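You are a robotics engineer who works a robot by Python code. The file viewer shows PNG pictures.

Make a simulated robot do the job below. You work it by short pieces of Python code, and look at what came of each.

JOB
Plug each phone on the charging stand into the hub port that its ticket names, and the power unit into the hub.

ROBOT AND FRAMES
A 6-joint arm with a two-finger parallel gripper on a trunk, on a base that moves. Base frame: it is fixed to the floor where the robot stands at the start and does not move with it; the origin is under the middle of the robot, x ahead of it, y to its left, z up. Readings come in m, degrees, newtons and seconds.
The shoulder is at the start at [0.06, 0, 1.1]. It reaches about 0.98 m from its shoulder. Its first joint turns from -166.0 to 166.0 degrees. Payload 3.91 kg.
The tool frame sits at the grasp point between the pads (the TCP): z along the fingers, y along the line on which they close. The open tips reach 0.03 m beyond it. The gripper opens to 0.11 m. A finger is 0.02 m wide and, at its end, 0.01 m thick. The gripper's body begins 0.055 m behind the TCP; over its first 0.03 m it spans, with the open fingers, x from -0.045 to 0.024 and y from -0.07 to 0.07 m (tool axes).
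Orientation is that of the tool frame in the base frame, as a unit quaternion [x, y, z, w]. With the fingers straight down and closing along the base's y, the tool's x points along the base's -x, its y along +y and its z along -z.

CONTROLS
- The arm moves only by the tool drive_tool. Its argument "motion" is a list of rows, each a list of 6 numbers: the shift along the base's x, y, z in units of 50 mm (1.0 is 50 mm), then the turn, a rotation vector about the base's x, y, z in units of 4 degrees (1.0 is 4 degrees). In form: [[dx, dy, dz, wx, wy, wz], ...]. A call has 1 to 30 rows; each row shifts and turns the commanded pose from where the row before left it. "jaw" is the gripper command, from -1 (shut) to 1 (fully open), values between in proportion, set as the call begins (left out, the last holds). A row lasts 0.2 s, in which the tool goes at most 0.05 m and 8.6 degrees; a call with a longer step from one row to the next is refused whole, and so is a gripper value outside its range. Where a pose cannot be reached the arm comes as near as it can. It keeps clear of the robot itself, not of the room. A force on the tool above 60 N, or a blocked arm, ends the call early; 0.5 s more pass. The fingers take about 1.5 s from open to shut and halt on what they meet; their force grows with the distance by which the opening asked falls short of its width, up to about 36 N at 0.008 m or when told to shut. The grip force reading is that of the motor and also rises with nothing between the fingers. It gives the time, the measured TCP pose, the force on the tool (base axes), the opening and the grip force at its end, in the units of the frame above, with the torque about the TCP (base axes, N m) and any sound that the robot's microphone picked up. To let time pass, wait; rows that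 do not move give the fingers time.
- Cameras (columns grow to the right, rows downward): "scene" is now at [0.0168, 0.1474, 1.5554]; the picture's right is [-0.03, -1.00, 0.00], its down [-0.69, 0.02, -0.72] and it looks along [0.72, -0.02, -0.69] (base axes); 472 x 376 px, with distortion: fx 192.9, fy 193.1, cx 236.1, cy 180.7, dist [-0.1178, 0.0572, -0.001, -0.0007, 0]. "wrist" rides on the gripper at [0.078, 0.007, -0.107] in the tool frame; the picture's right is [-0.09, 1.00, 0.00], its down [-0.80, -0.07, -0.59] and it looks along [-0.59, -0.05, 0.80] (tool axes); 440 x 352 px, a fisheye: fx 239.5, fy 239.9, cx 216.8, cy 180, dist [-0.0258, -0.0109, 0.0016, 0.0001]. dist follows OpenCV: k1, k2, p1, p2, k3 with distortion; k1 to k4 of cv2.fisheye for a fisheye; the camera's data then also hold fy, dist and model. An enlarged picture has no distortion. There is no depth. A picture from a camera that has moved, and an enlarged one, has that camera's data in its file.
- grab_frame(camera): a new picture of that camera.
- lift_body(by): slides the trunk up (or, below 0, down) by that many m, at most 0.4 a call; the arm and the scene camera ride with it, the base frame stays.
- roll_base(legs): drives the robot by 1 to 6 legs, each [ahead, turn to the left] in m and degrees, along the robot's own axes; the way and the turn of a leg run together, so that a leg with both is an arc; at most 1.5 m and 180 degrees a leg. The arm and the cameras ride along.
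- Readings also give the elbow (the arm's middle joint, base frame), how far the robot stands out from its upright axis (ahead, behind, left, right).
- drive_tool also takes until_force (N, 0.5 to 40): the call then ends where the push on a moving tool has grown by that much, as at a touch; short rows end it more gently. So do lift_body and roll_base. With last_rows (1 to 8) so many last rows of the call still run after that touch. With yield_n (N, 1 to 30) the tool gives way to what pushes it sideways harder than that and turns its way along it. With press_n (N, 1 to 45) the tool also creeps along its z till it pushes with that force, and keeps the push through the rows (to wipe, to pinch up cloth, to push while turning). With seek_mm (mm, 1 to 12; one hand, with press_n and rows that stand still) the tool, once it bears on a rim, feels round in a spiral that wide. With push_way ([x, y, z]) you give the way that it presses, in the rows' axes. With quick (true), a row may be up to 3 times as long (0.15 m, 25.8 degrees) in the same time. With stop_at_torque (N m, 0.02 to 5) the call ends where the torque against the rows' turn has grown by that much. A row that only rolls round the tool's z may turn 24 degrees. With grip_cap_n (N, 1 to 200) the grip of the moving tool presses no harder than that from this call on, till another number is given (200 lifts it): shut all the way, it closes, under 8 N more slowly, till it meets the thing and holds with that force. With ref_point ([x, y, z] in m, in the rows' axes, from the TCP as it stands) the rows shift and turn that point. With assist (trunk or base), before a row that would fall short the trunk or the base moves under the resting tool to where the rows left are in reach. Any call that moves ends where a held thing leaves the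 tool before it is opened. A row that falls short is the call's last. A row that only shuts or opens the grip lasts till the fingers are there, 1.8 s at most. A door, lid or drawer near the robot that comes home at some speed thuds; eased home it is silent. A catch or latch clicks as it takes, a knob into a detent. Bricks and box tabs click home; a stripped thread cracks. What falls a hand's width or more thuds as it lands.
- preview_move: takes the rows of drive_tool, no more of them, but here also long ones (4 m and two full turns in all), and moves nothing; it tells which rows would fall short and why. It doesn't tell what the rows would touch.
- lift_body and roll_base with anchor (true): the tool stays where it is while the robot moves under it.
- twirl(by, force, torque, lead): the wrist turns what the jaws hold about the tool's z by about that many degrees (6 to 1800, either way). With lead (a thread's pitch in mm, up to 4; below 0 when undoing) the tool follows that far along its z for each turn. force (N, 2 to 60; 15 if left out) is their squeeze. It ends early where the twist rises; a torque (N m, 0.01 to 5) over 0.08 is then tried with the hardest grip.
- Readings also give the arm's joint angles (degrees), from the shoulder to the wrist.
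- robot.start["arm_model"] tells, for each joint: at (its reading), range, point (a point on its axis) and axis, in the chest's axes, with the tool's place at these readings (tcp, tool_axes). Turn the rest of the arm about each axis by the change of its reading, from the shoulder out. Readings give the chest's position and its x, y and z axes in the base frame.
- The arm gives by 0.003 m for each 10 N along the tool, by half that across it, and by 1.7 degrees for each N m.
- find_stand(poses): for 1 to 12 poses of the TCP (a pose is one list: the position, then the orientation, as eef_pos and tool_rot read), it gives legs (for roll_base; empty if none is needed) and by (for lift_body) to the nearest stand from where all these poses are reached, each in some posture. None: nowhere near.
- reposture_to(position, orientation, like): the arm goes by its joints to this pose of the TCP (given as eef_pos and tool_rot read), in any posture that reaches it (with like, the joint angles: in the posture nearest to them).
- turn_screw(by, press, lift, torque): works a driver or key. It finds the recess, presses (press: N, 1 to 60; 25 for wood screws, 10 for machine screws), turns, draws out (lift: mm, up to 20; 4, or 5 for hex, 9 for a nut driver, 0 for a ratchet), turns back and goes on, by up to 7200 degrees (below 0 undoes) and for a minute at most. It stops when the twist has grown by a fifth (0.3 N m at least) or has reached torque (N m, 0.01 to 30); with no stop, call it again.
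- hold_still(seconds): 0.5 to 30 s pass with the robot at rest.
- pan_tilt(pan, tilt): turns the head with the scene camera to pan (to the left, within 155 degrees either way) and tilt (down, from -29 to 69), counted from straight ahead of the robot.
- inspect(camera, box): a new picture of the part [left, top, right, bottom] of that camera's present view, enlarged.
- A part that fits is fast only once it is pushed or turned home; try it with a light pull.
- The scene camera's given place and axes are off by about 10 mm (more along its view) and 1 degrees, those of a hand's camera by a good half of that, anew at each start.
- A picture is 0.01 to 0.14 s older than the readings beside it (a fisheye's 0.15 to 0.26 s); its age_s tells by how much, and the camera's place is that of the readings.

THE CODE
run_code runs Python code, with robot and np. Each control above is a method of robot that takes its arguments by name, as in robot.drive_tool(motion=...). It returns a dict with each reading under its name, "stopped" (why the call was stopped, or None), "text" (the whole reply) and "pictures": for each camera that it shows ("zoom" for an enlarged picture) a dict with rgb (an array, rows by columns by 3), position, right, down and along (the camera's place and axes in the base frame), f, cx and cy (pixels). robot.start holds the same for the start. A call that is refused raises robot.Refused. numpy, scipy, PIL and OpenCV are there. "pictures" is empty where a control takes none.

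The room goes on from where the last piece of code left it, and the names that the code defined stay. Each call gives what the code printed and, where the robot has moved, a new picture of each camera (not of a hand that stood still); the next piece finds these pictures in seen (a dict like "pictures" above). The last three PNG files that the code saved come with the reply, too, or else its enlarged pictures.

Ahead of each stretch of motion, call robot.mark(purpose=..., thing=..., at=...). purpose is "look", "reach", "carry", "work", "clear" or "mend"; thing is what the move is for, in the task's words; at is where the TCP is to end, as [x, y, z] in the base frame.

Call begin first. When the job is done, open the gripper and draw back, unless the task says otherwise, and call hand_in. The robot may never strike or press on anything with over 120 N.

Request:
begin()

```text
The code runs in /workdir/runs/start0.
time: 0.0
eef_pos: [0.3594, 0.2336, 1.1685]
tool_rot: [0.0, 1.0, -0.001, 0.0]
contact_force: [-0.3, 0.8, 0.0]
torque: [-0.01, 0.01, 0.02]
finger_gap: 0.11
grip_force: 0.0
joint angles: [-37.8, -1.0, 0.0, 116.8, 0.0, 64.2, 37.8]
elbow: [0.0828, 0.0191, 1.5021]
trunk travel left (down, up): [-0.525, 0.085]
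robot x, y, heading: [0.0016, 0.0014, 0.1]
stands out: [0.416, 0.26, 0.303, 0.263]
chest position: [0.0001, 0.0004, 1.0999]
chest axes: [[1.0, 0.0, 0.0], [0.0, 1.0, 0.0], [0.0, 0.0, 1.0]]
head pan, tilt: [-1.6, 43.6]
at 0 s; pictures: scene, wrist
```

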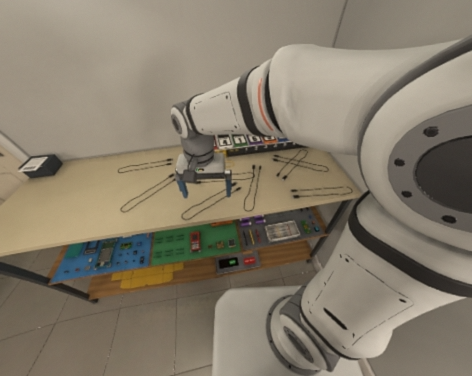

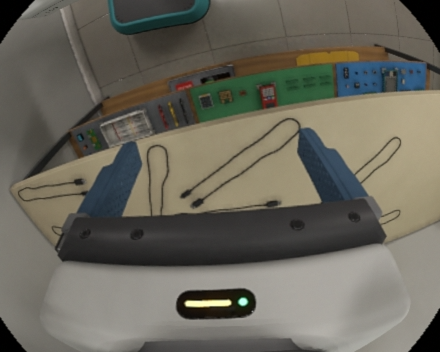

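```python
print(robot.start.keys())
print(robot.start['arm_model'])
from PIL import Image
import cv2
def save(p,name,scale=1):
    im=Image.fromarray(p['rgb'])
    if scale!=1: im=im.resize((int(im.width*scale),int(im.height*scale)),Image.LANCZOS)
    im.save(name)
r=robot.inspect(camera='scene',box=[190,110,370,230])
print(r.keys(), {k:v for k,v in r['pictures']['zoom'].items() if k!='rgb'}, r['pictures']['zoom']['rgb'].shape)
save(r['pictures']['zoom'],'a.png')
r=robot.inspect(camera='scene',box=[0,110,200,250])
save(r['pictures']['zoom'],'b.png')
r=robot.grab_frame(camera='scene')
save(r['pictures']['scene'],'c.png',2.5)
print({k:v for k,v in r['pictures']['scene'].items() if k!='rgb'})
```

```text
dict_keys(['stopped', 'text', 'time', 'eef_pos', 'tool_rot', 'contact_force', 'torque', 'finger_gap', 'grip_force', 'joint angles', 'elbow', 'trunk travel left (down, up)', 'robot x, y, heading', 'stands out', 'chest position', 'chest axes', 'head pan, tilt', 'pictures', 'arm_model'])
{'at': [-37.81, -0.99, 0.0, 116.83, 0.0, 64.16, 37.82], 'range': [[-164.0, 164.0], [-84.0, 118.0], [0.0, 0.0], [2.0, 147.0], [-164.0, 164.0], [-115.0, 115.0], [-172.0, 172.0]], 'point': [[0.06, 0.0, -0.1598], [0.06, 0.0, 0.0002], [0.0583, -0.0013, 0.1201], [0.0843, 0.0189, 0.4008], [0.1815, 0.0943, 0.3832], [0.3604, 0.2331, 0.2735], [0.3604, 0.2331, 0.2035]], 'axis': [[0.0, 0.0, -1.0], [-0.6131, 0.79, 0.0], [0.0, 0.0, 0.0], [-0.6131, 0.79, 0.0], [0.711, 0.5518, -0.4358], [-0.6131, 0.79, 0.0], [0.0001, 0.0, -1.0]], 'slides': [False, False, False, False, False, False, False], 'tcp': [0.3605, 0.2331, 0.0685], 'tool_axes': [[-1.0, 0.0, -0.0001], [0.0, 1.0, 0.0], [0.0001, 0.0, -1.0]]}
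dict_keys(['stopped', 'text', '2.50 times; it has an f, cx and cy of its own', 'pictures']) {'position': array([0.0168, 0.1474, 1.5554]), 'right': array([-0.0288, -0.9996,  0.    ]), 'down': array([-0.6899,  0.0198, -0.7236]), 'along': array([ 0.7233, -0.0209, -0.6902]), 'f': 482.6, 'cx': 117.6, 'cy': 216.1, 'age_s': 0.028} (376, 472, 3)
{'position': array([0.0168, 0.1474, 1.5554]), 'right': array([-0.0288, -0.9996,  0.    ]), 'down': array([-0.6899,  0.0198, -0.7236]), 'along': array([ 0.7233, -0.0209, -0.6902]), 'f': 192.9, 'cx': 236.1, 'cy': 180.7, 'fy': 193.1, 'dist': array([-0.1178,  0.0572, -0.001 , -0.0007,  0.    ]), 'model': 'radial', 'age_s': 0.028}
at 0 s; pictures: a.png, b.png, c.png
```

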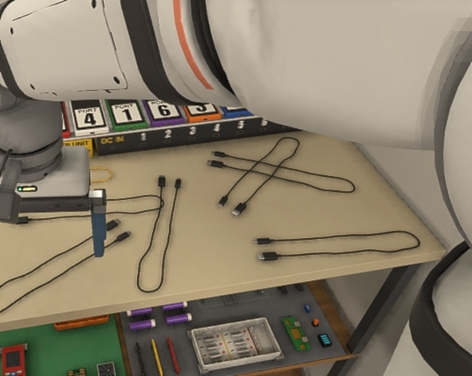

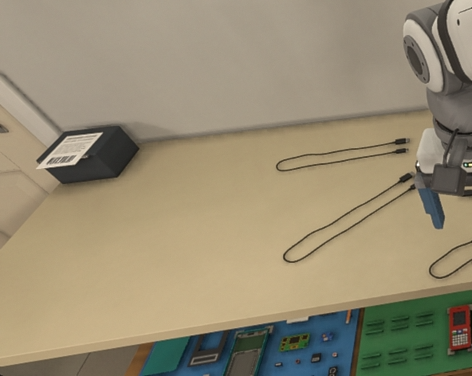

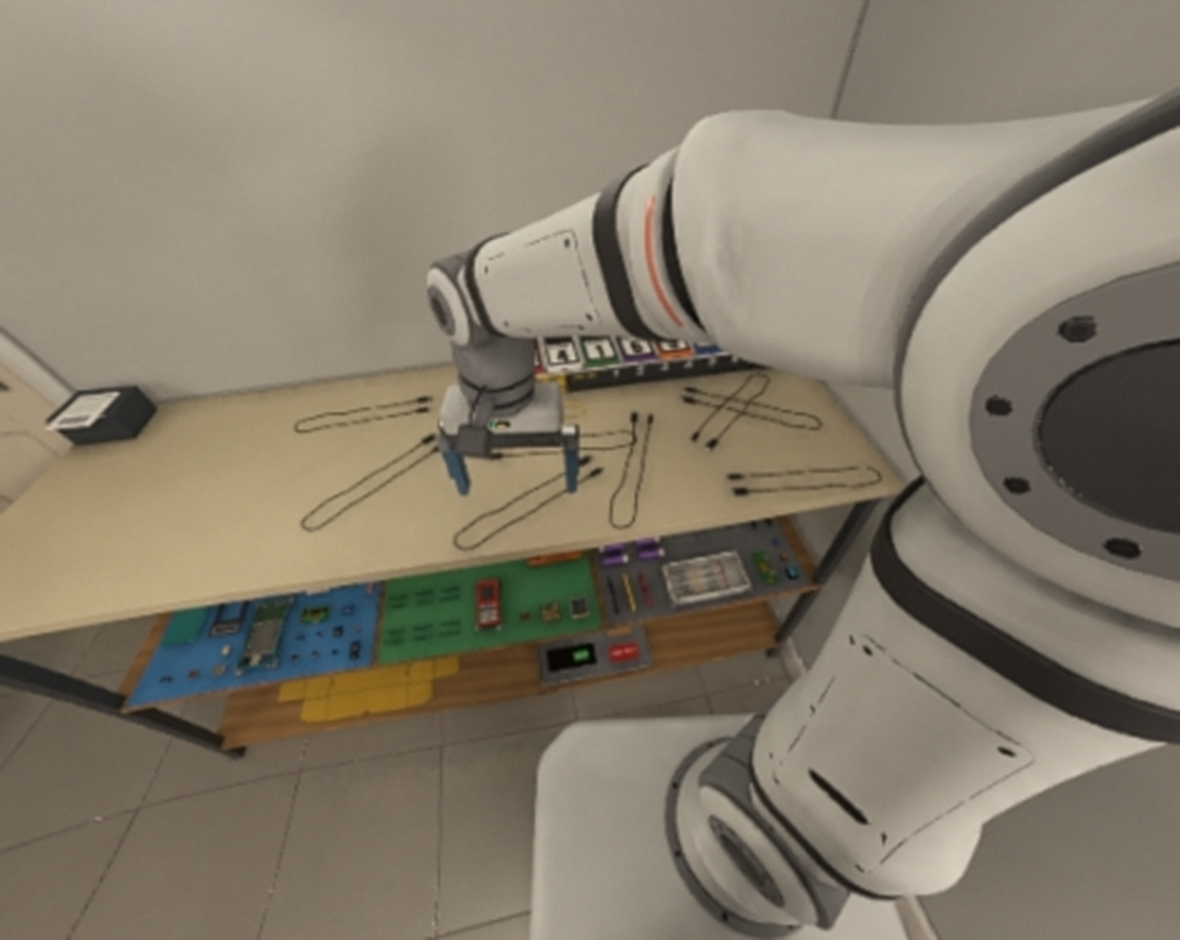

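```python
def zoom(cam,box,name=None,scale=2):
    r=robot.inspect(camera=cam,box=box); p=r['pictures']['zoom']
    if name: save(p,name,scale)
    return p
z1=zoom('scene',[205,115,305,175],'a.png')
z2=zoom('wrist',[20,100,240,260],'b.png')
z3=zoom('wrist',[200,80,420,260],'c.png')
print({k:v for k,v in robot.start['pictures']['wrist'].items() if k!='rgb'})
```

```text
{'position': array([0.2824, 0.2395, 1.2756]), 'right': array([ 8.89e-02,  9.96e-01, -1.00e-04]), 'down': array([ 0.8012, -0.0714,  0.5942]), 'along': array([ 0.5919, -0.0529, -0.8043]), 'f': 239.5, 'cx': 216.8, 'cy': 180.0, 'fy': 239.9, 'dist': array([-0.0258, -0.0109,  0.0016,  0.0001]), 'model': 'fisheye', 'age_s': 0.219}
at 0 s; pictures: a.png, b.png, c.png
```

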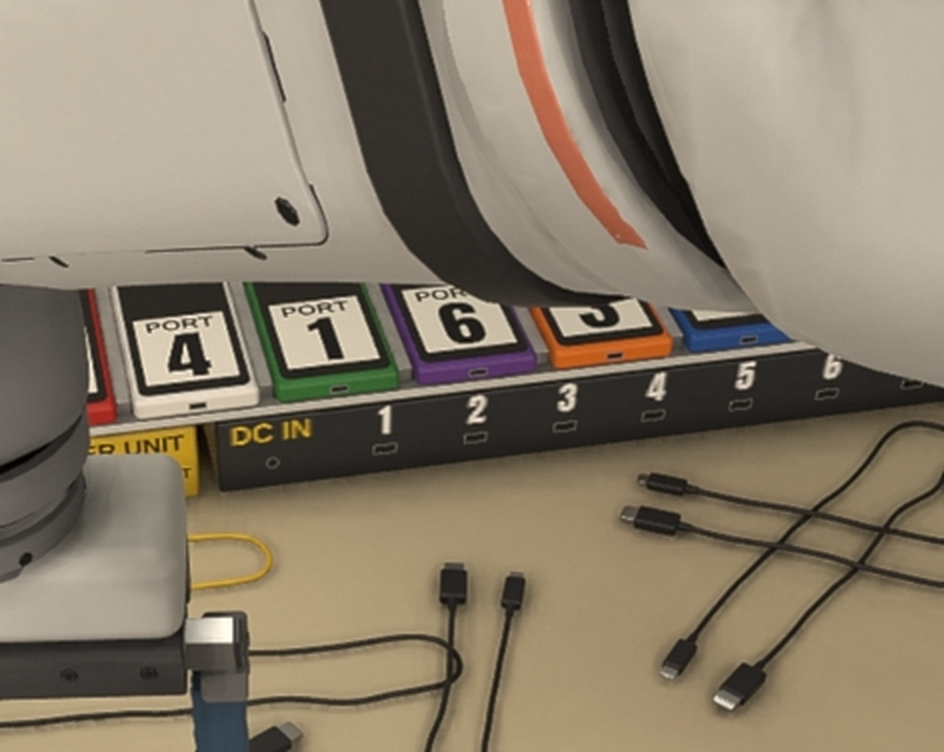

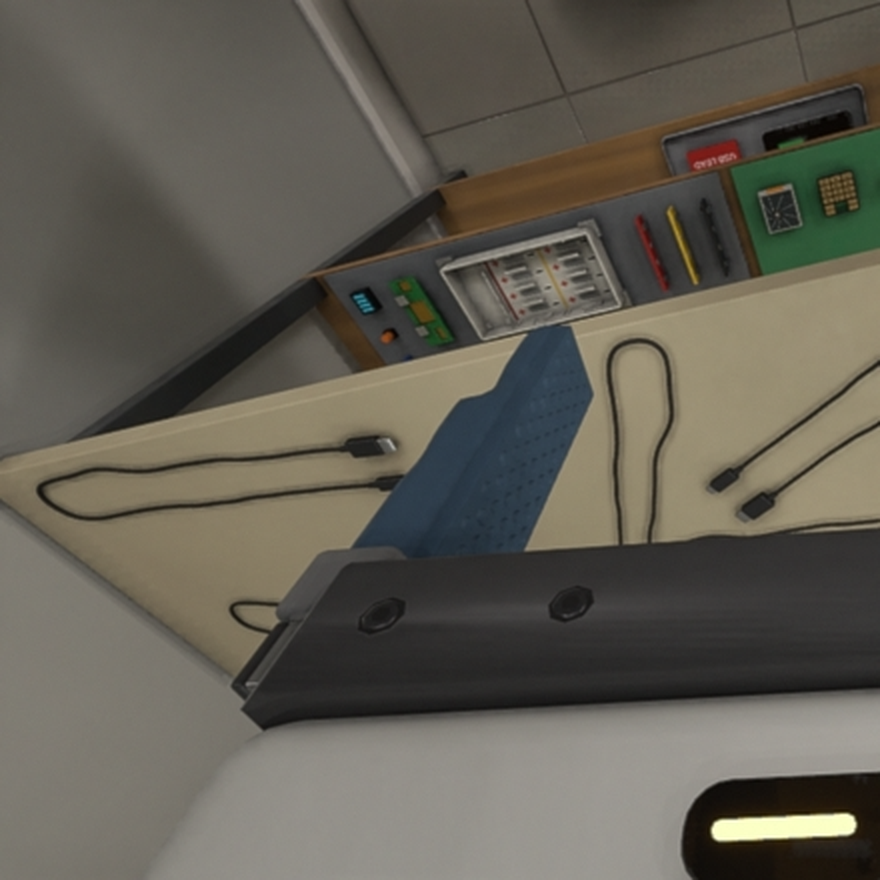

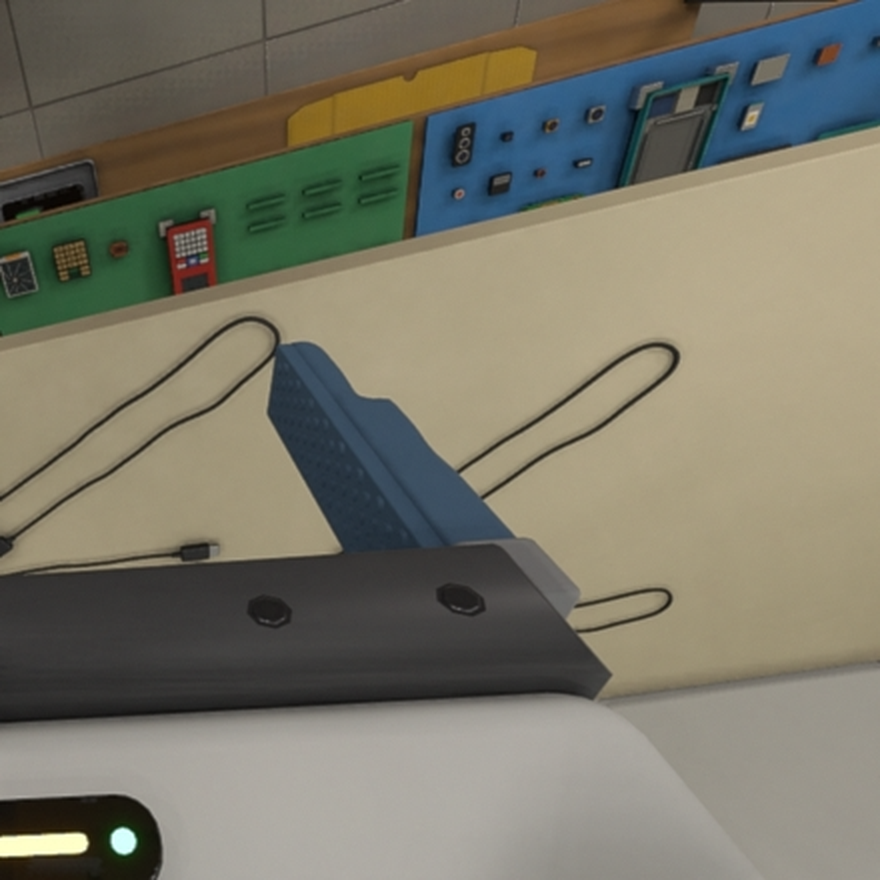

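```python
from scipy.spatial.transform import Rotation as Rot
np.set_printoptions(precision=4,suppress=True,linewidth=160)
def camR(p): return np.array([p['right'],p['down'],p['along']]).T
def ray(p,uv):
    uv=np.array(uv,float).reshape(-1,1,2)
    K=np.array([[p['f'],0,p['cx']],[0,p.get('fy',p['f']),p['cy']],[0,0,1.]])
    m=p.get('model')
    if m=='fisheye': n=cv2.fisheye.undistortPoints(uv,K,np.array(p['dist'],float))
    elif m=='radial': n=cv2.undistortPointsIter(uv,K,np.array(p['dist'],float),None,None,(3,100,1e-9))
    else: n=cv2.undistortPoints(uv,K,None)
    n=n.reshape(-1,2); d=np.c_[n,np.ones(len(n))]@camR(p).T
    d/=np.linalg.norm(d,axis=1)[:,None]
    return d[0] if len(d)==1 else d
def proj(p,X):
    X=np.array(X,float).reshape(-1,3); c=(X-p['position'])@camR(p)
    K=np.array([[p['f'],0,p['cx']],[0,p.get('fy',p['f']),p['cy']],[0,0,1.]])
    m=p.get('model')
    if m=='fisheye': u=cv2.fisheye.projectPoints(c.reshape(-1,1,3),np.zeros(3),np.zeros(3),K,np.array(p['dist'],float))[0]
    else: u=cv2.projectPoints(c,np.zeros(3),np.zeros(3),K,np.array(p['dist'],float) if m=='radial' else None)[0]
    u=u.reshape(-1,2); return u[0] if len(u)==1 else u
def onz(p,uv,z):
    d=ray(p,uv); o=np.array(p['position'])
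    if d.ndim==1: return o+d*(z-o[2])/d[2]
    return o+d*((z-o[2])/d[:,2])[:,None]
def tri(obs):
    A=np.zeros((3,3));b=np.zeros(3);L=[]
    for p,uv in obs:
        d=ray(p,uv);M=np.eye(3)-np.outer(d,d);A+=M;b+=M@p['position'];L.append((M,p['position']))
    X=np.linalg.solve(A,b); return X,[round(float(np.linalg.norm(M@(X-o))),4) for M,o in L]
h=lambda u,v,s=2:((u+.5)/s-.5,(v+.5)/s-.5)
z4=zoom('scene',[170,150,270,230],'a.png')
z5=zoom('scene',[260,135,360,215],'b.png')
z6=zoom('wrist',[130,120,310,230],'c.png')
```

```text
at 0 s; pictures: a.png, b.png, c.png
```

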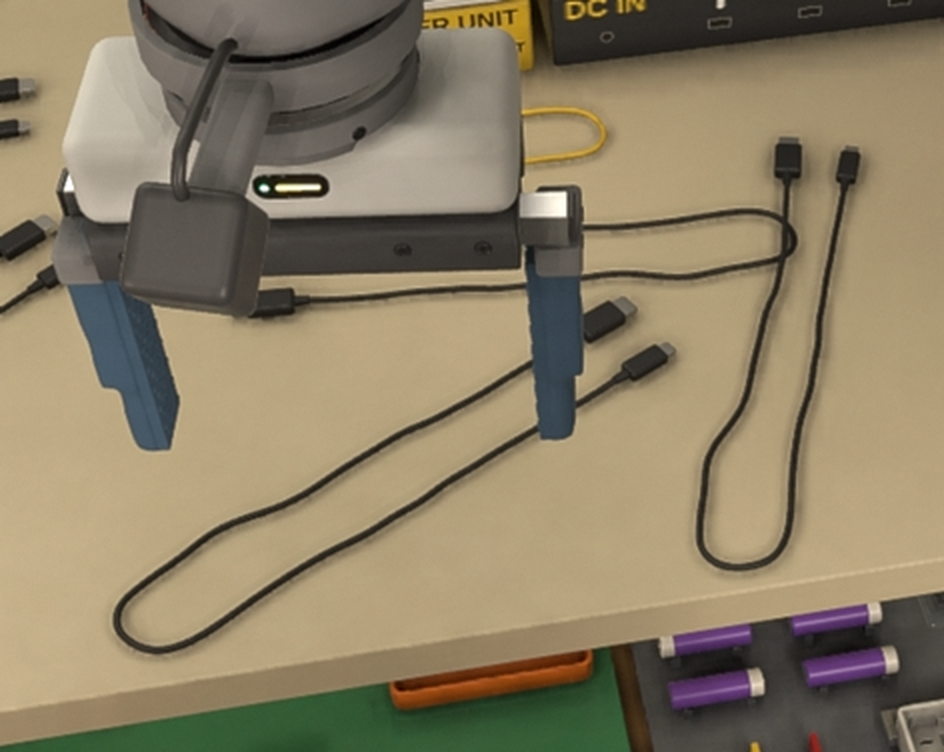

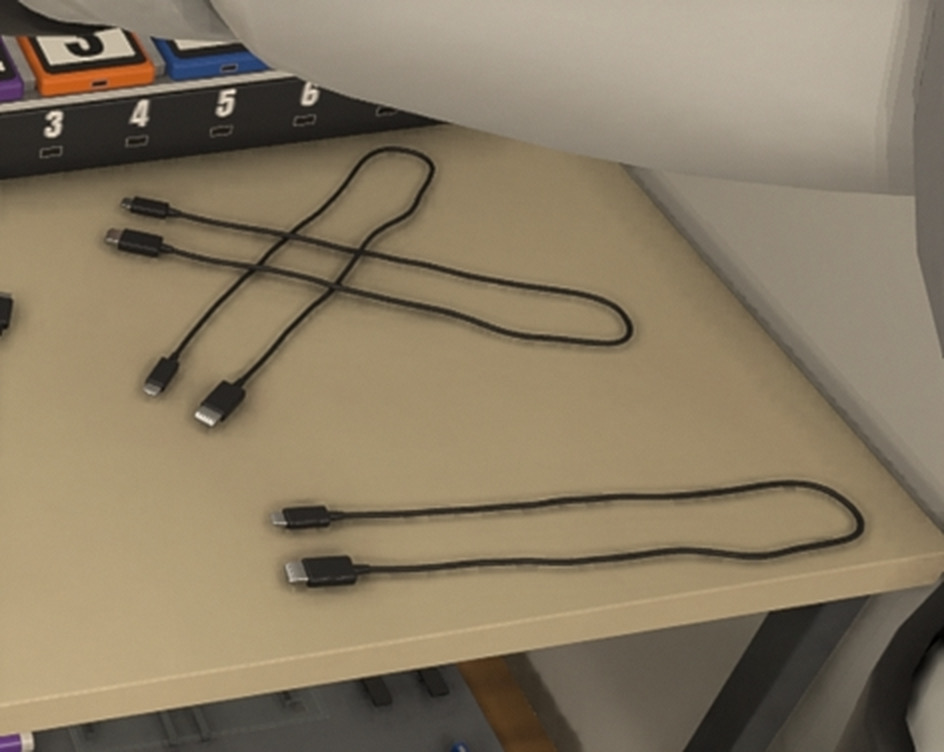

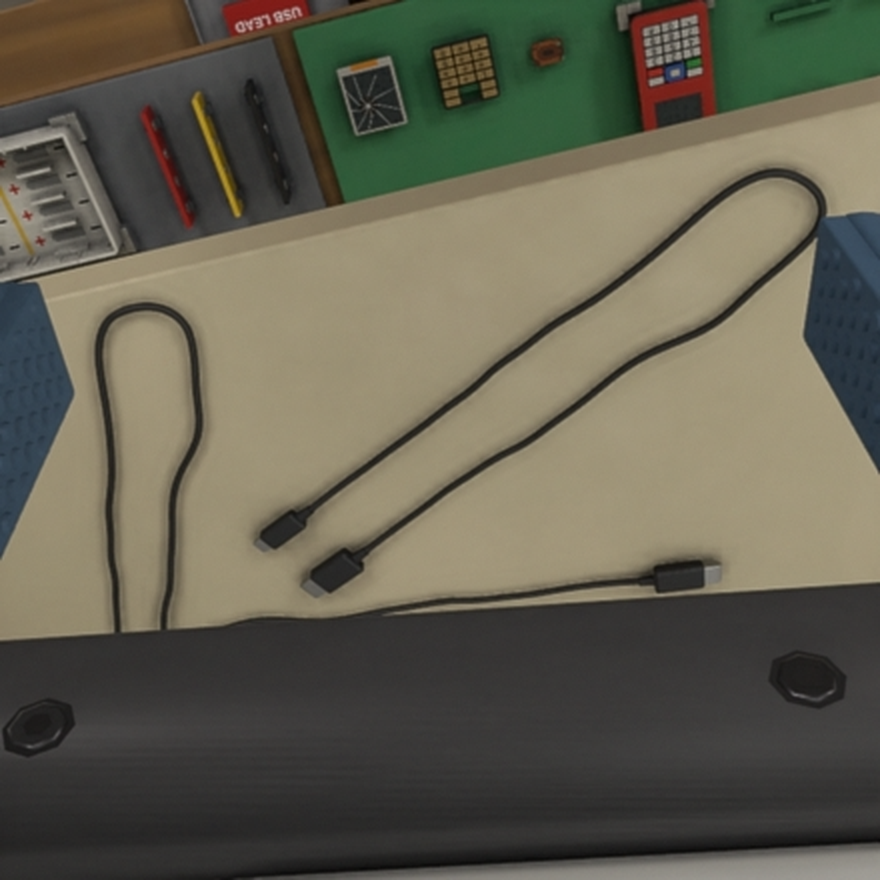

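```python
for a,b in [((645,362),(285,527)),((605,318),(337,570)),((745,568),(145,305)),((165,652),(775,172))]:
    print(tri([(z4,h(*a)),(z6,h(*b))]))
print(tri([(z5,h(330,570)),(z2,h(365,445))]))
```

```text
(array([0.6213, 0.1323, 0.895 ]), [0.0263, 0.0263])
(array([0.6602, 0.1515, 0.8862]), [0.0274, 0.0274])
(array([0.4899, 0.0958, 0.9043]), [0.0244, 0.0244])
(array([0.3772, 0.3014, 1.0459]), [0.007, 0.007])
(array([ 0.583 , -0.1419,  0.8728]), [0.026, 0.026])
at 0 s; pictures: none, as the robot has not moved
```

```python
info=lambda p:{k:(v if k!='rgb' else v.shape) for k,v in p.items()}
for z in (z4,z6,z2): print(info(z))
W=robot.start['pictures']['wrist'];S=robot.start['pictures']['scene']
print(proj(W,z6['position']+ray(z6,h(285,527))), proj(S,z4['position']+ray(z4,h(645,362))))
print(tri([(S,(238,189)),(W,(186,194))]))
tcp=np.array(robot.start['eef_pos'])
for s in (1,-1):
    X=tcp+[0,s*0.055,-0.03]; print(proj(W,X),proj(S,X),proj(z4,X)*2)
save(W,'a.png',2.5)
```

```text
{'position': array([0.0168, 0.1474, 1.5554]), 'right': array([-0.0288, -0.9996,  0.    ]), 'down': array([-0.6899,  0.0198, -0.7236]), 'along': array([ 0.7233, -0.0209, -0.6902]), 'f': 891.6, 'cx': 312.5, 'cy': 143.6, 'age_s': 0.028, 'rgb': (376, 472, 3)}
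{'position': array([0.2824, 0.2395, 1.2756]), 'right': array([ 0.0889,  0.996 , -0.0001]), 'down': array([ 0.8012, -0.0714,  0.5942]), 'along': array([ 0.5919, -0.0529, -0.8043]), 'f': 541.1, 'cx': 211.0, 'cy': 232.5, 'age_s': 0.219, 'rgb': (440, 440, 3)}
{'position': array([0.2824, 0.2395, 1.2756]), 'right': array([ 0.0889,  0.996 , -0.0001]), 'down': array([ 0.8012, -0.0714,  0.5942]), 'along': array([ 0.5919, -0.0529, -0.8043]), 'f': 338.7, 'cx': 405.5, 'cy': 219.8, 'age_s': 0.219, 'rgb': (440, 440, 3)}
[186.5868 193.5604] [238.2209 188.7449]
(array([0.6221, 0.132 , 0.8939]), [0.0248, 0.0248])
[299.4904 145.4231] [181.9791 205.109 ] [119.3976 515.2239]
[139.1548 157.7013] [221.3301 204.4341] [488.1353 506.983 ]
at 0 s; pictures: a.png
```

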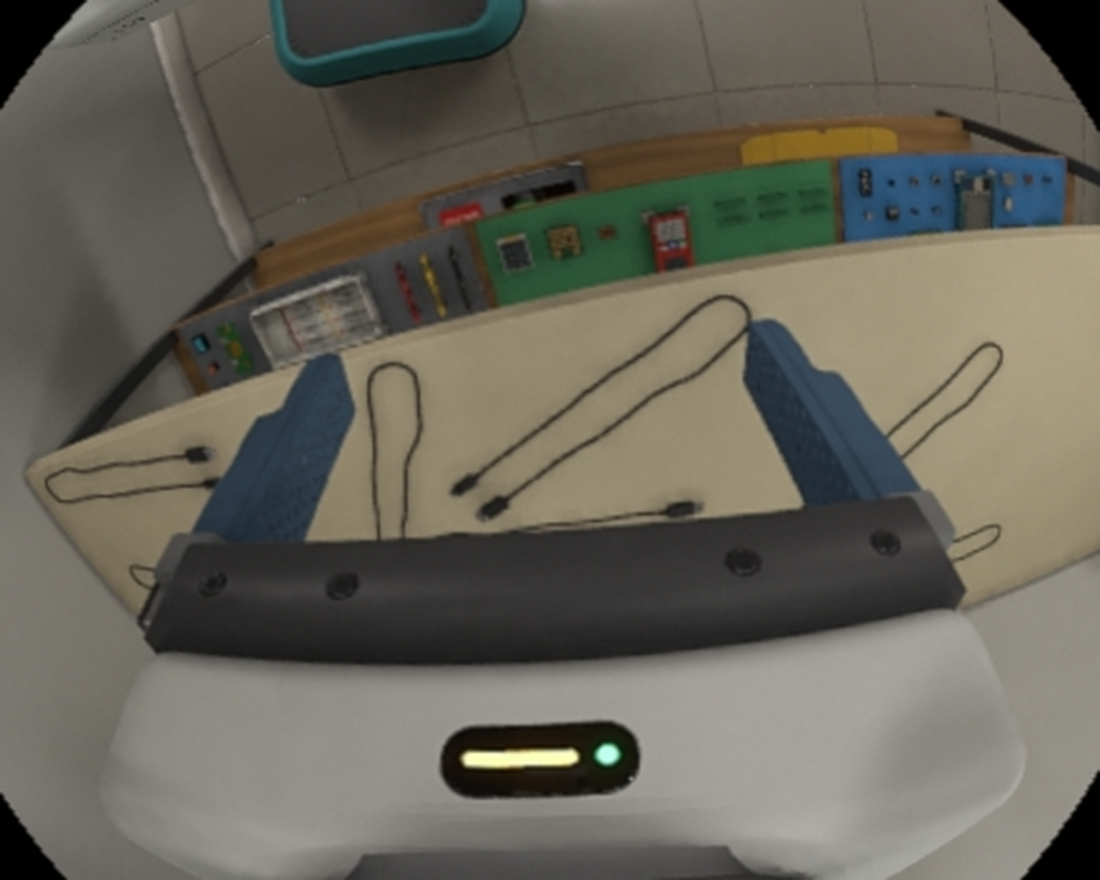

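```python
from scipy.optimize import least_squares
def adj(p,d):
    q=dict(p); R=camR(p); q['position']=np.array(p['position'])+R@d[:3]
    R2=R@Rot.from_rotvec(d[3:6]).as_matrix(); q['right'],q['down'],q['along']=R2.T
    return q
pairs=[((z4,h(645,362)),(z6,h(285,527))),((z4,h(605,318)),(z6,h(337,570))),((z4,h(745,568)),(z6,h(145,305))),((z5,h(330,570)),(z2,h(365,445))),((z5,h(862,523)),(z2,h(41,490))),((z4,h(296,301)),(z6,h(652,578))),((z5,h(632,328)),(z2,h(231,610)))]
ft=[(tcp+[-0.008,0.055,-0.03],(z4,h(171,447)),(W,h(750,322,2.5))),(tcp+[-0.008,-0.055,-0.03],(z4,h(541,436)),(W,h(340,355,2.5)))]
def res(x):
    ds,dw,hh=x[:6],x[6:12],x[12]; r=[]
    for (a,ua),(b,ub) in pairs:
        r+=list((onz(adj(a,ds),ua,hh)-onz(adj(b,dw),ub,hh))[:2]/0.002)
    for X,(a,ua),(b,ub) in ft:
        r+=list((proj(adj(a,ds),X)-ua)/3); r+=list((proj(adj(b,dw),X)-ub)/2)
    r+=list(ds/[.01,.01,.015,.017,.017,.017])+list(dw/[.005,.005,.008,.009,.009,.009])
    return np.array(r)
s=least_squares(res,np.r_[np.zeros(12),0.88]); print(s.x,s.fun)
ds=s.x[:6];dw=s.x[6:12];H=s.x[12]
Sa=adj(S,ds)
for n,uv in dict(fr_corner=(362,194),fl=(0,252),bl=(60,161),br=(328,150),fmid=(230,219)).items(): print(n,onz(Sa,uv,H))
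z1a=adj(z1,ds)
for n,uv in dict(hubL=(222,490),hubR=(940,400),yel=(270,558)).items(): print(n,onz(z1a,h(*uv),H))
```

```text
[-0.008   0.0081 -0.0006 -0.0367 -0.0137  0.009  -0.0005  0.0032  0.0003 -0.0063  0.0037  0.0011  0.8609] [ 0.1413 -0.0151  0.6325 -0.9519 -0.6621 -1.342   0.1055  1.1793  0.3767 -0.2056  0.0354  0.5914 -0.3116  0.1572  0.2625 -0.0919  0.2213 -0.0143  0.1098
 -0.0935  0.1522 -0.092  -0.8029  0.8127 -0.0395 -2.1602 -0.8082  0.53   -0.0952  0.6469  0.0367 -0.6982  0.4097  0.1205]
fr_corner [ 0.5679 -0.4529  0.8609]
fl [0.3372 1.0615 0.8609]
bl [0.8912 1.212  0.8609]
br [ 0.917  -0.4102  0.8609]
fmid [0.4591 0.1808 0.8609]
hubL [0.8764 0.1873 0.8609]
hubR [ 0.9478 -0.2768  0.8609]
yel [0.8111 0.1588 0.8609]
at 0 s; pictures: none, as the robot has not moved
```

```python
R0=np.diag([-1.,1,-1])
def ori(psi,pitch=0,roll=0):
    return Rot.from_euler('z',psi,degrees=True)*Rot.from_euler('y',-pitch,degrees=True)*Rot.from_euler('x',roll,degrees=True)*Rot.from_matrix(R0)
last=robot.start
def cur(): return np.array(last['eef_pos'],float),Rot.from_quat(last['tool_rot'])
def ypr(R):
    e=(R*Rot.from_matrix(R0).inv()).as_euler('ZYX',degrees=True); return np.array([e[0],-e[1],e[2]])
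def show(r):
    p=np.array(r['eef_pos']);print('t',r['time'],'pos',p,'ypr',ypr(Rot.from_quat(r['tool_rot'])).round(2),'F',r['contact_force'],'T',r['torque'],'gap',r['finger_gap'],r['grip_force'],'stop',r['stopped'])
    extra={k:v for k,v in r.items() if k not in robot.start and k!='pictures'}
    if extra: print('   ',extra)
def rows_for(way,v=0.04,w=7.0,start=None,ease=True,smooth=0.0):
    # way: list of (pos,Rot); polyline with eased timing and rounded corners
    p0,r0=start or cur()
    P=[p0]+[np.array(a,float) for a,b in way]; Rs=[r0]+[b for a,b in way]
    T=[0]
    for i in range(1,len(P)):
        T.append(T[-1]+max(np.linalg.norm(P[i]-P[i-1])/v,np.degrees((Rs[i]*Rs[i-1].inv()).magnitude())/w,1e-3))
    T=np.array(T)
    n=int(np.ceil(T[-1]+(1.5 if ease and T[-1]>1.5 else 0)))
    wts=np.ones(n)
    if ease and n>=4: wts[0]=wts[-1]=0.45; wts[1]=wts[-2]=0.8
    ts=np.r_[0,np.cumsum(wts)]/wts.sum()*T[-1]
    def at(t):
        t=min(max(t,0),T[-1]); i=min(np.searchsorted(T,t,side='right')-1,len(T)-2); a=(t-T[i])/(T[i+1]-T[i])
        return P[i]+(P[i+1]-P[i])*a, Rot.from_rotvec((Rs[i+1]*Rs[i].inv()).as_rotvec()*a)*Rs[i]
    S=[at(t) for t in ts]
    if smooth>0:
        for k in range(1,n):
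            d=min(smooth,ts[k],T[-1]-ts[k]); S[k]=((at(ts[k]-d)[0]+S[k][0]+at(ts[k]+d)[0])/3,S[k][1])
    return [list(np.r_[(S[k+1][0]-S[k][0])/0.05,np.degrees((S[k+1][1]*S[k][1].inv()).as_rotvec())/4].round(5)) for k in range(n)]
LOG=[]
def drive(rows,**kw):
    global last
    rows=[[float(x) for x in r] for r in rows]
    last=robot.drive_tool(motion=rows,**kw); show(last); LOG.append(last); return last
def go(way,v=0.04,w=7.0,smooth=0.7,**kw):
    rows=rows_for(way,v,w,smooth=smooth)
    while len(rows)>30:
        r=drive(rows[:30],**kw); rows=rows[30:]
        if r['stopped']: return r
    return drive(rows,**kw)
def prev(way,**k):
    r=robot.preview_move(motion=[[float(x) for x in q] for q in rows_for(way,**k)][:30]); print(r['text'])
way=[([0.47,-0.22,1.14],ori(0,10))]
prev(way)
robot.mark(purpose='look',thing='phones on the charging stand and the hub',at=[0.47,-0.22,1.14])
r=go(way,jaw=-0.1)
print(r['text'])
```

```text
every row is in reach
t 3.3 pos [ 0.4715 -0.2213  1.138 ] ypr [ 0.12  9.76 -0.01] F [0.7, -0.3, 0.0] T [0.02, -0.04, 0.02] gap 0.0495 0.1 stop None
    {"joints allow a turn about the tool's z of": [200.0, -130.0]}
time: 3.3
eef_pos: [0.4715, -0.2213, 1.138]
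tool_rot: [-0.001, 0.996, 0.0, 0.085]
contact_force: [0.7, -0.3, 0.0]
torque: [0.02, -0.04, 0.02]
finger_gap: 0.0495
grip_force: 0.1
joint angles: [30.4, 8.4, 0.0, 111.1, 6.2, 52.3, -34.0]
elbow: [0.143, -0.0495, 1.4877]
joints allow a turn about the tool's z of: [200.0, -130.0]
trunk travel left (down, up): [-0.525, 0.085]
robot x, y, heading: [0.0016, 0.0014, 0.1]
stands out: [0.506, 0.26, 0.263, 0.277]
chest position: [0.0002, 0.0003, 1.0999]
chest axes: [[1.0, 0.0, -0.0001], [0.0, 1.0, 0.0], [0.0001, 0.0, 1.0]]
head pan, tilt: [-1.6, 43.6]
at 3 s; pictures: scene, wrist
```

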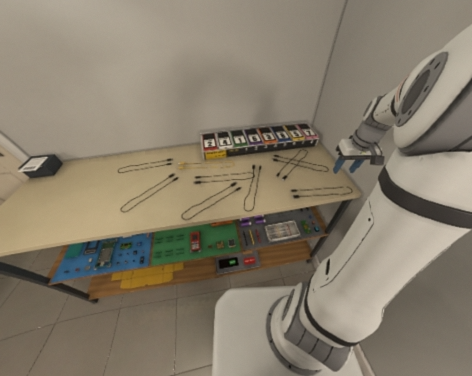

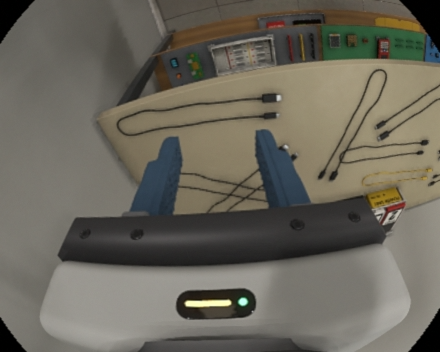

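```python
S2=seen['scene'];W2=seen['wrist']
za=zoom('scene',[192,112,270,174],'a.png',2.6)
zb=zoom('scene',[250,105,328,167],'b.png',2.6)
zc=zoom('scene',[150,140,228,202],'c.png',2.6)
```

```text
at 3 s; pictures: a.png, b.png, c.png
```

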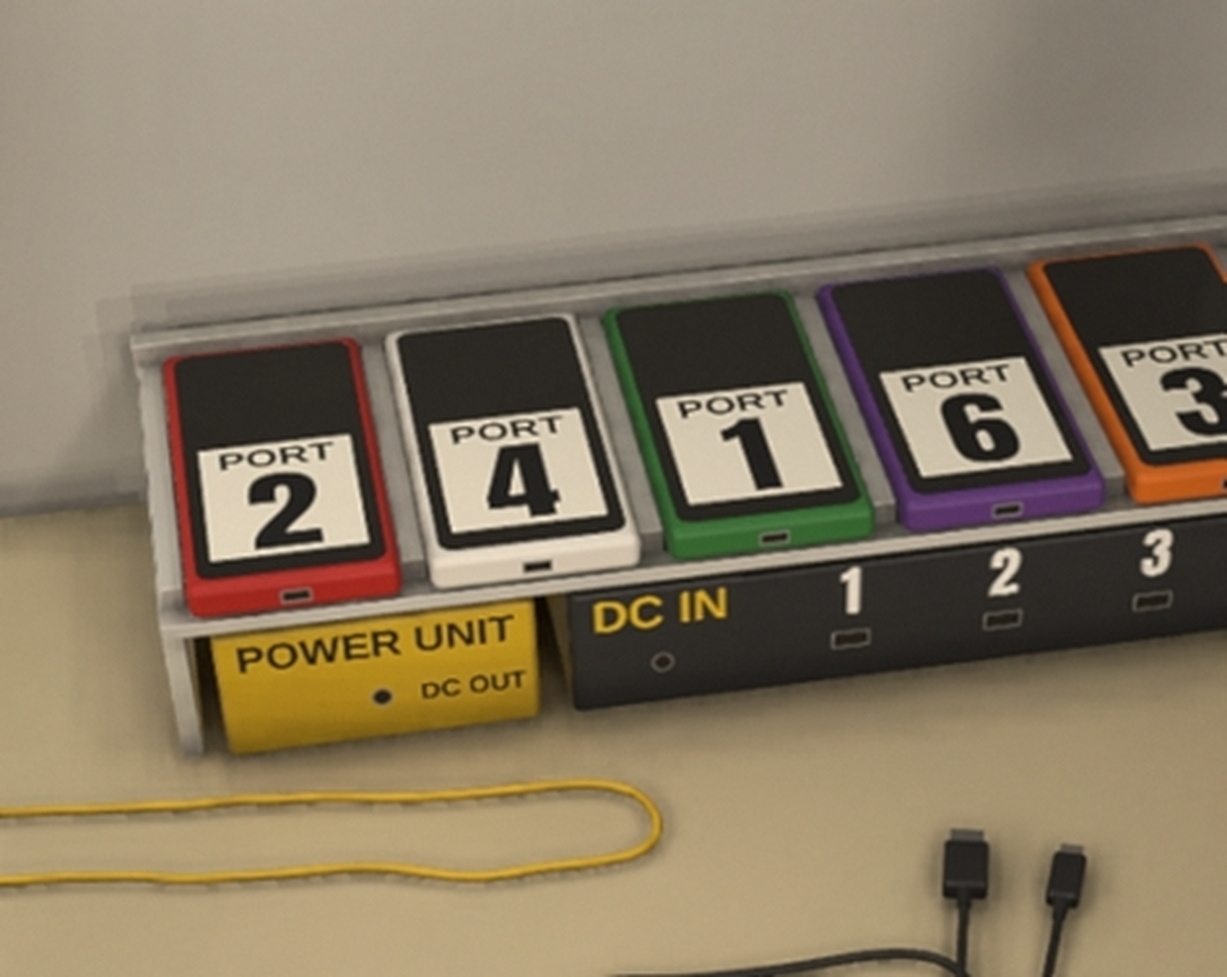

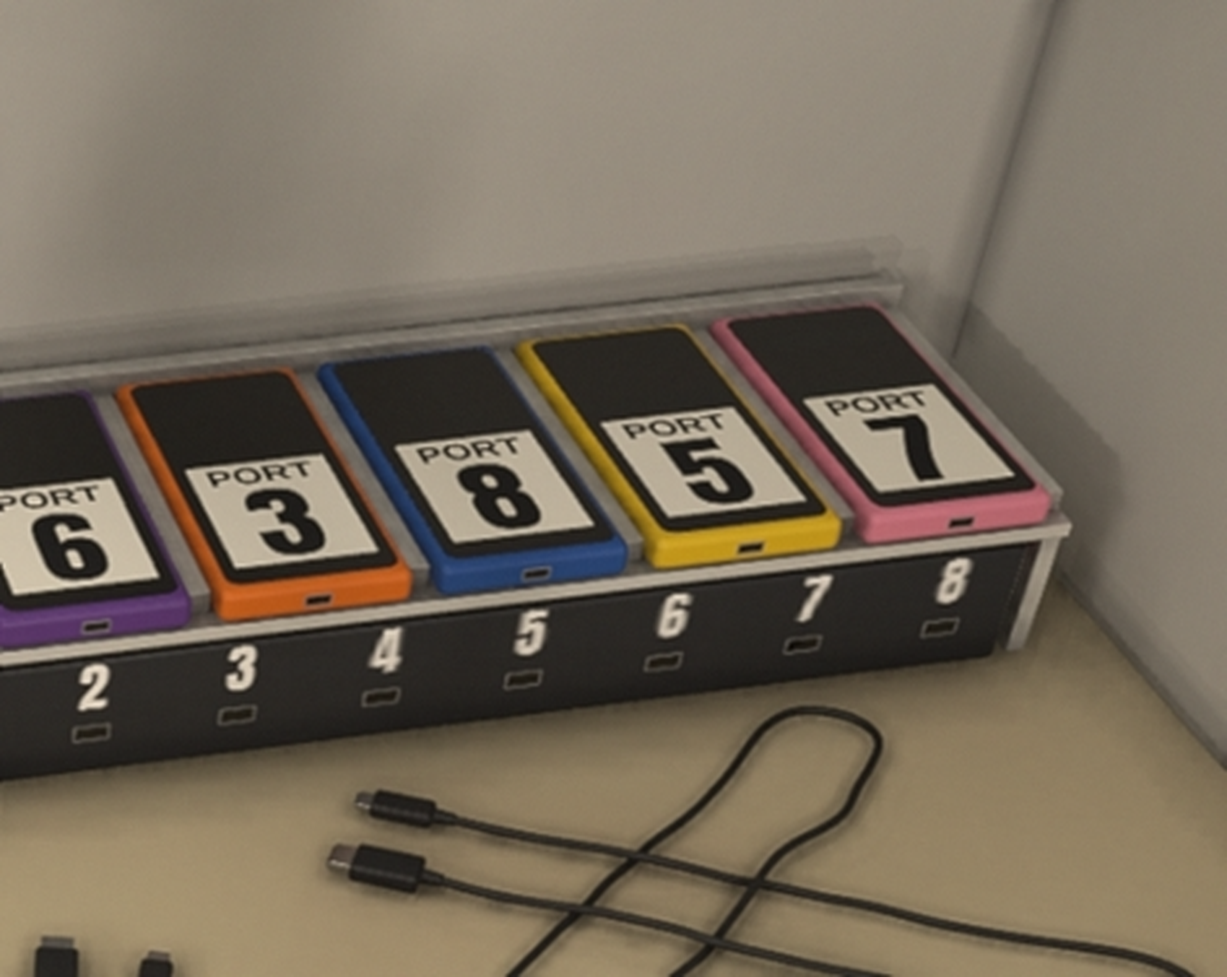

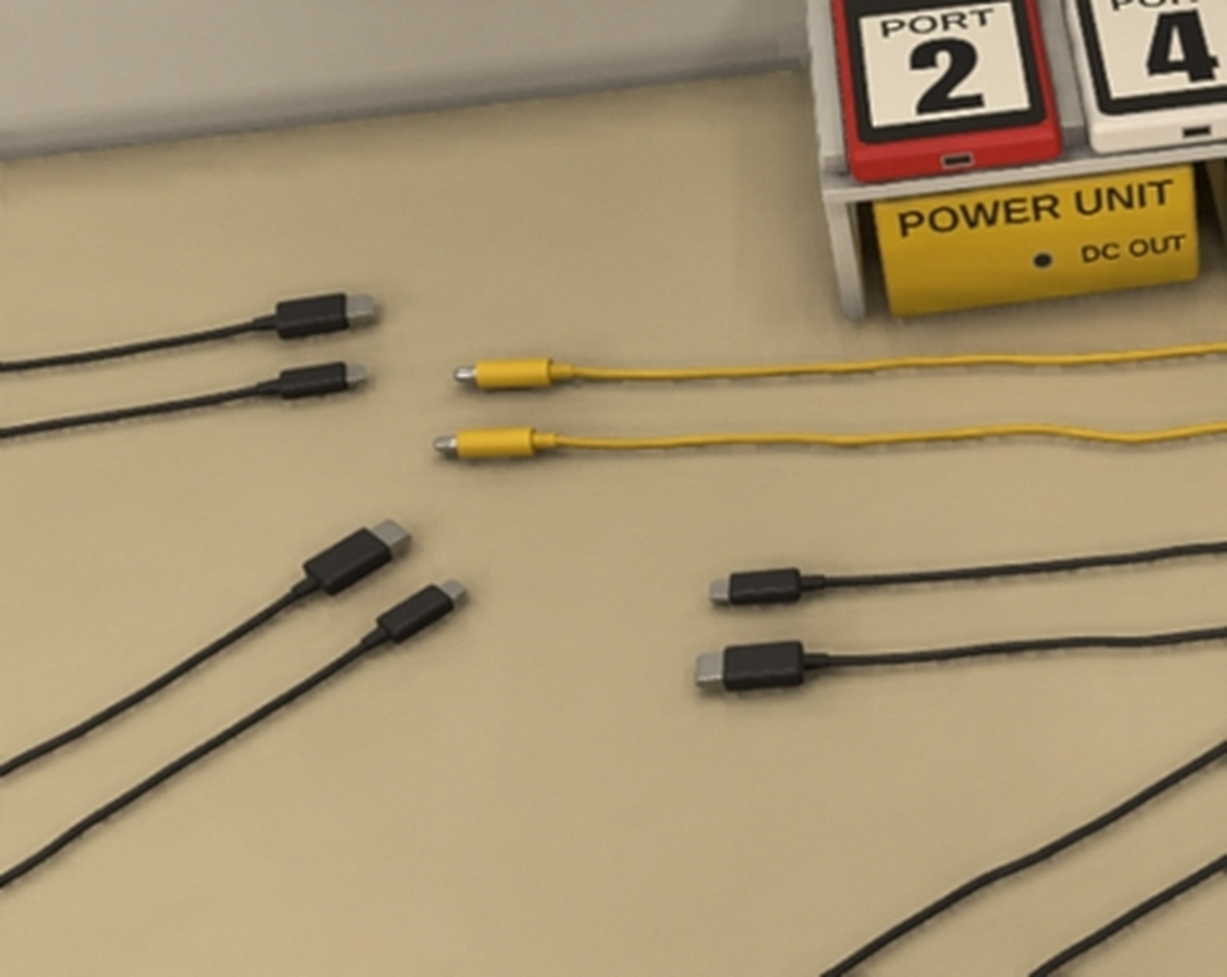

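```python
wa=zoom('wrist',[240,75,300,135],'a.png',2)
wb=zoom('wrist',[305,110,440,245],'b.png',2.4)
zd=zoom('scene',[188,150,288,230],'c.png',2.6)
```

```text
at 3 s; pictures: a.png, b.png, c.png
```

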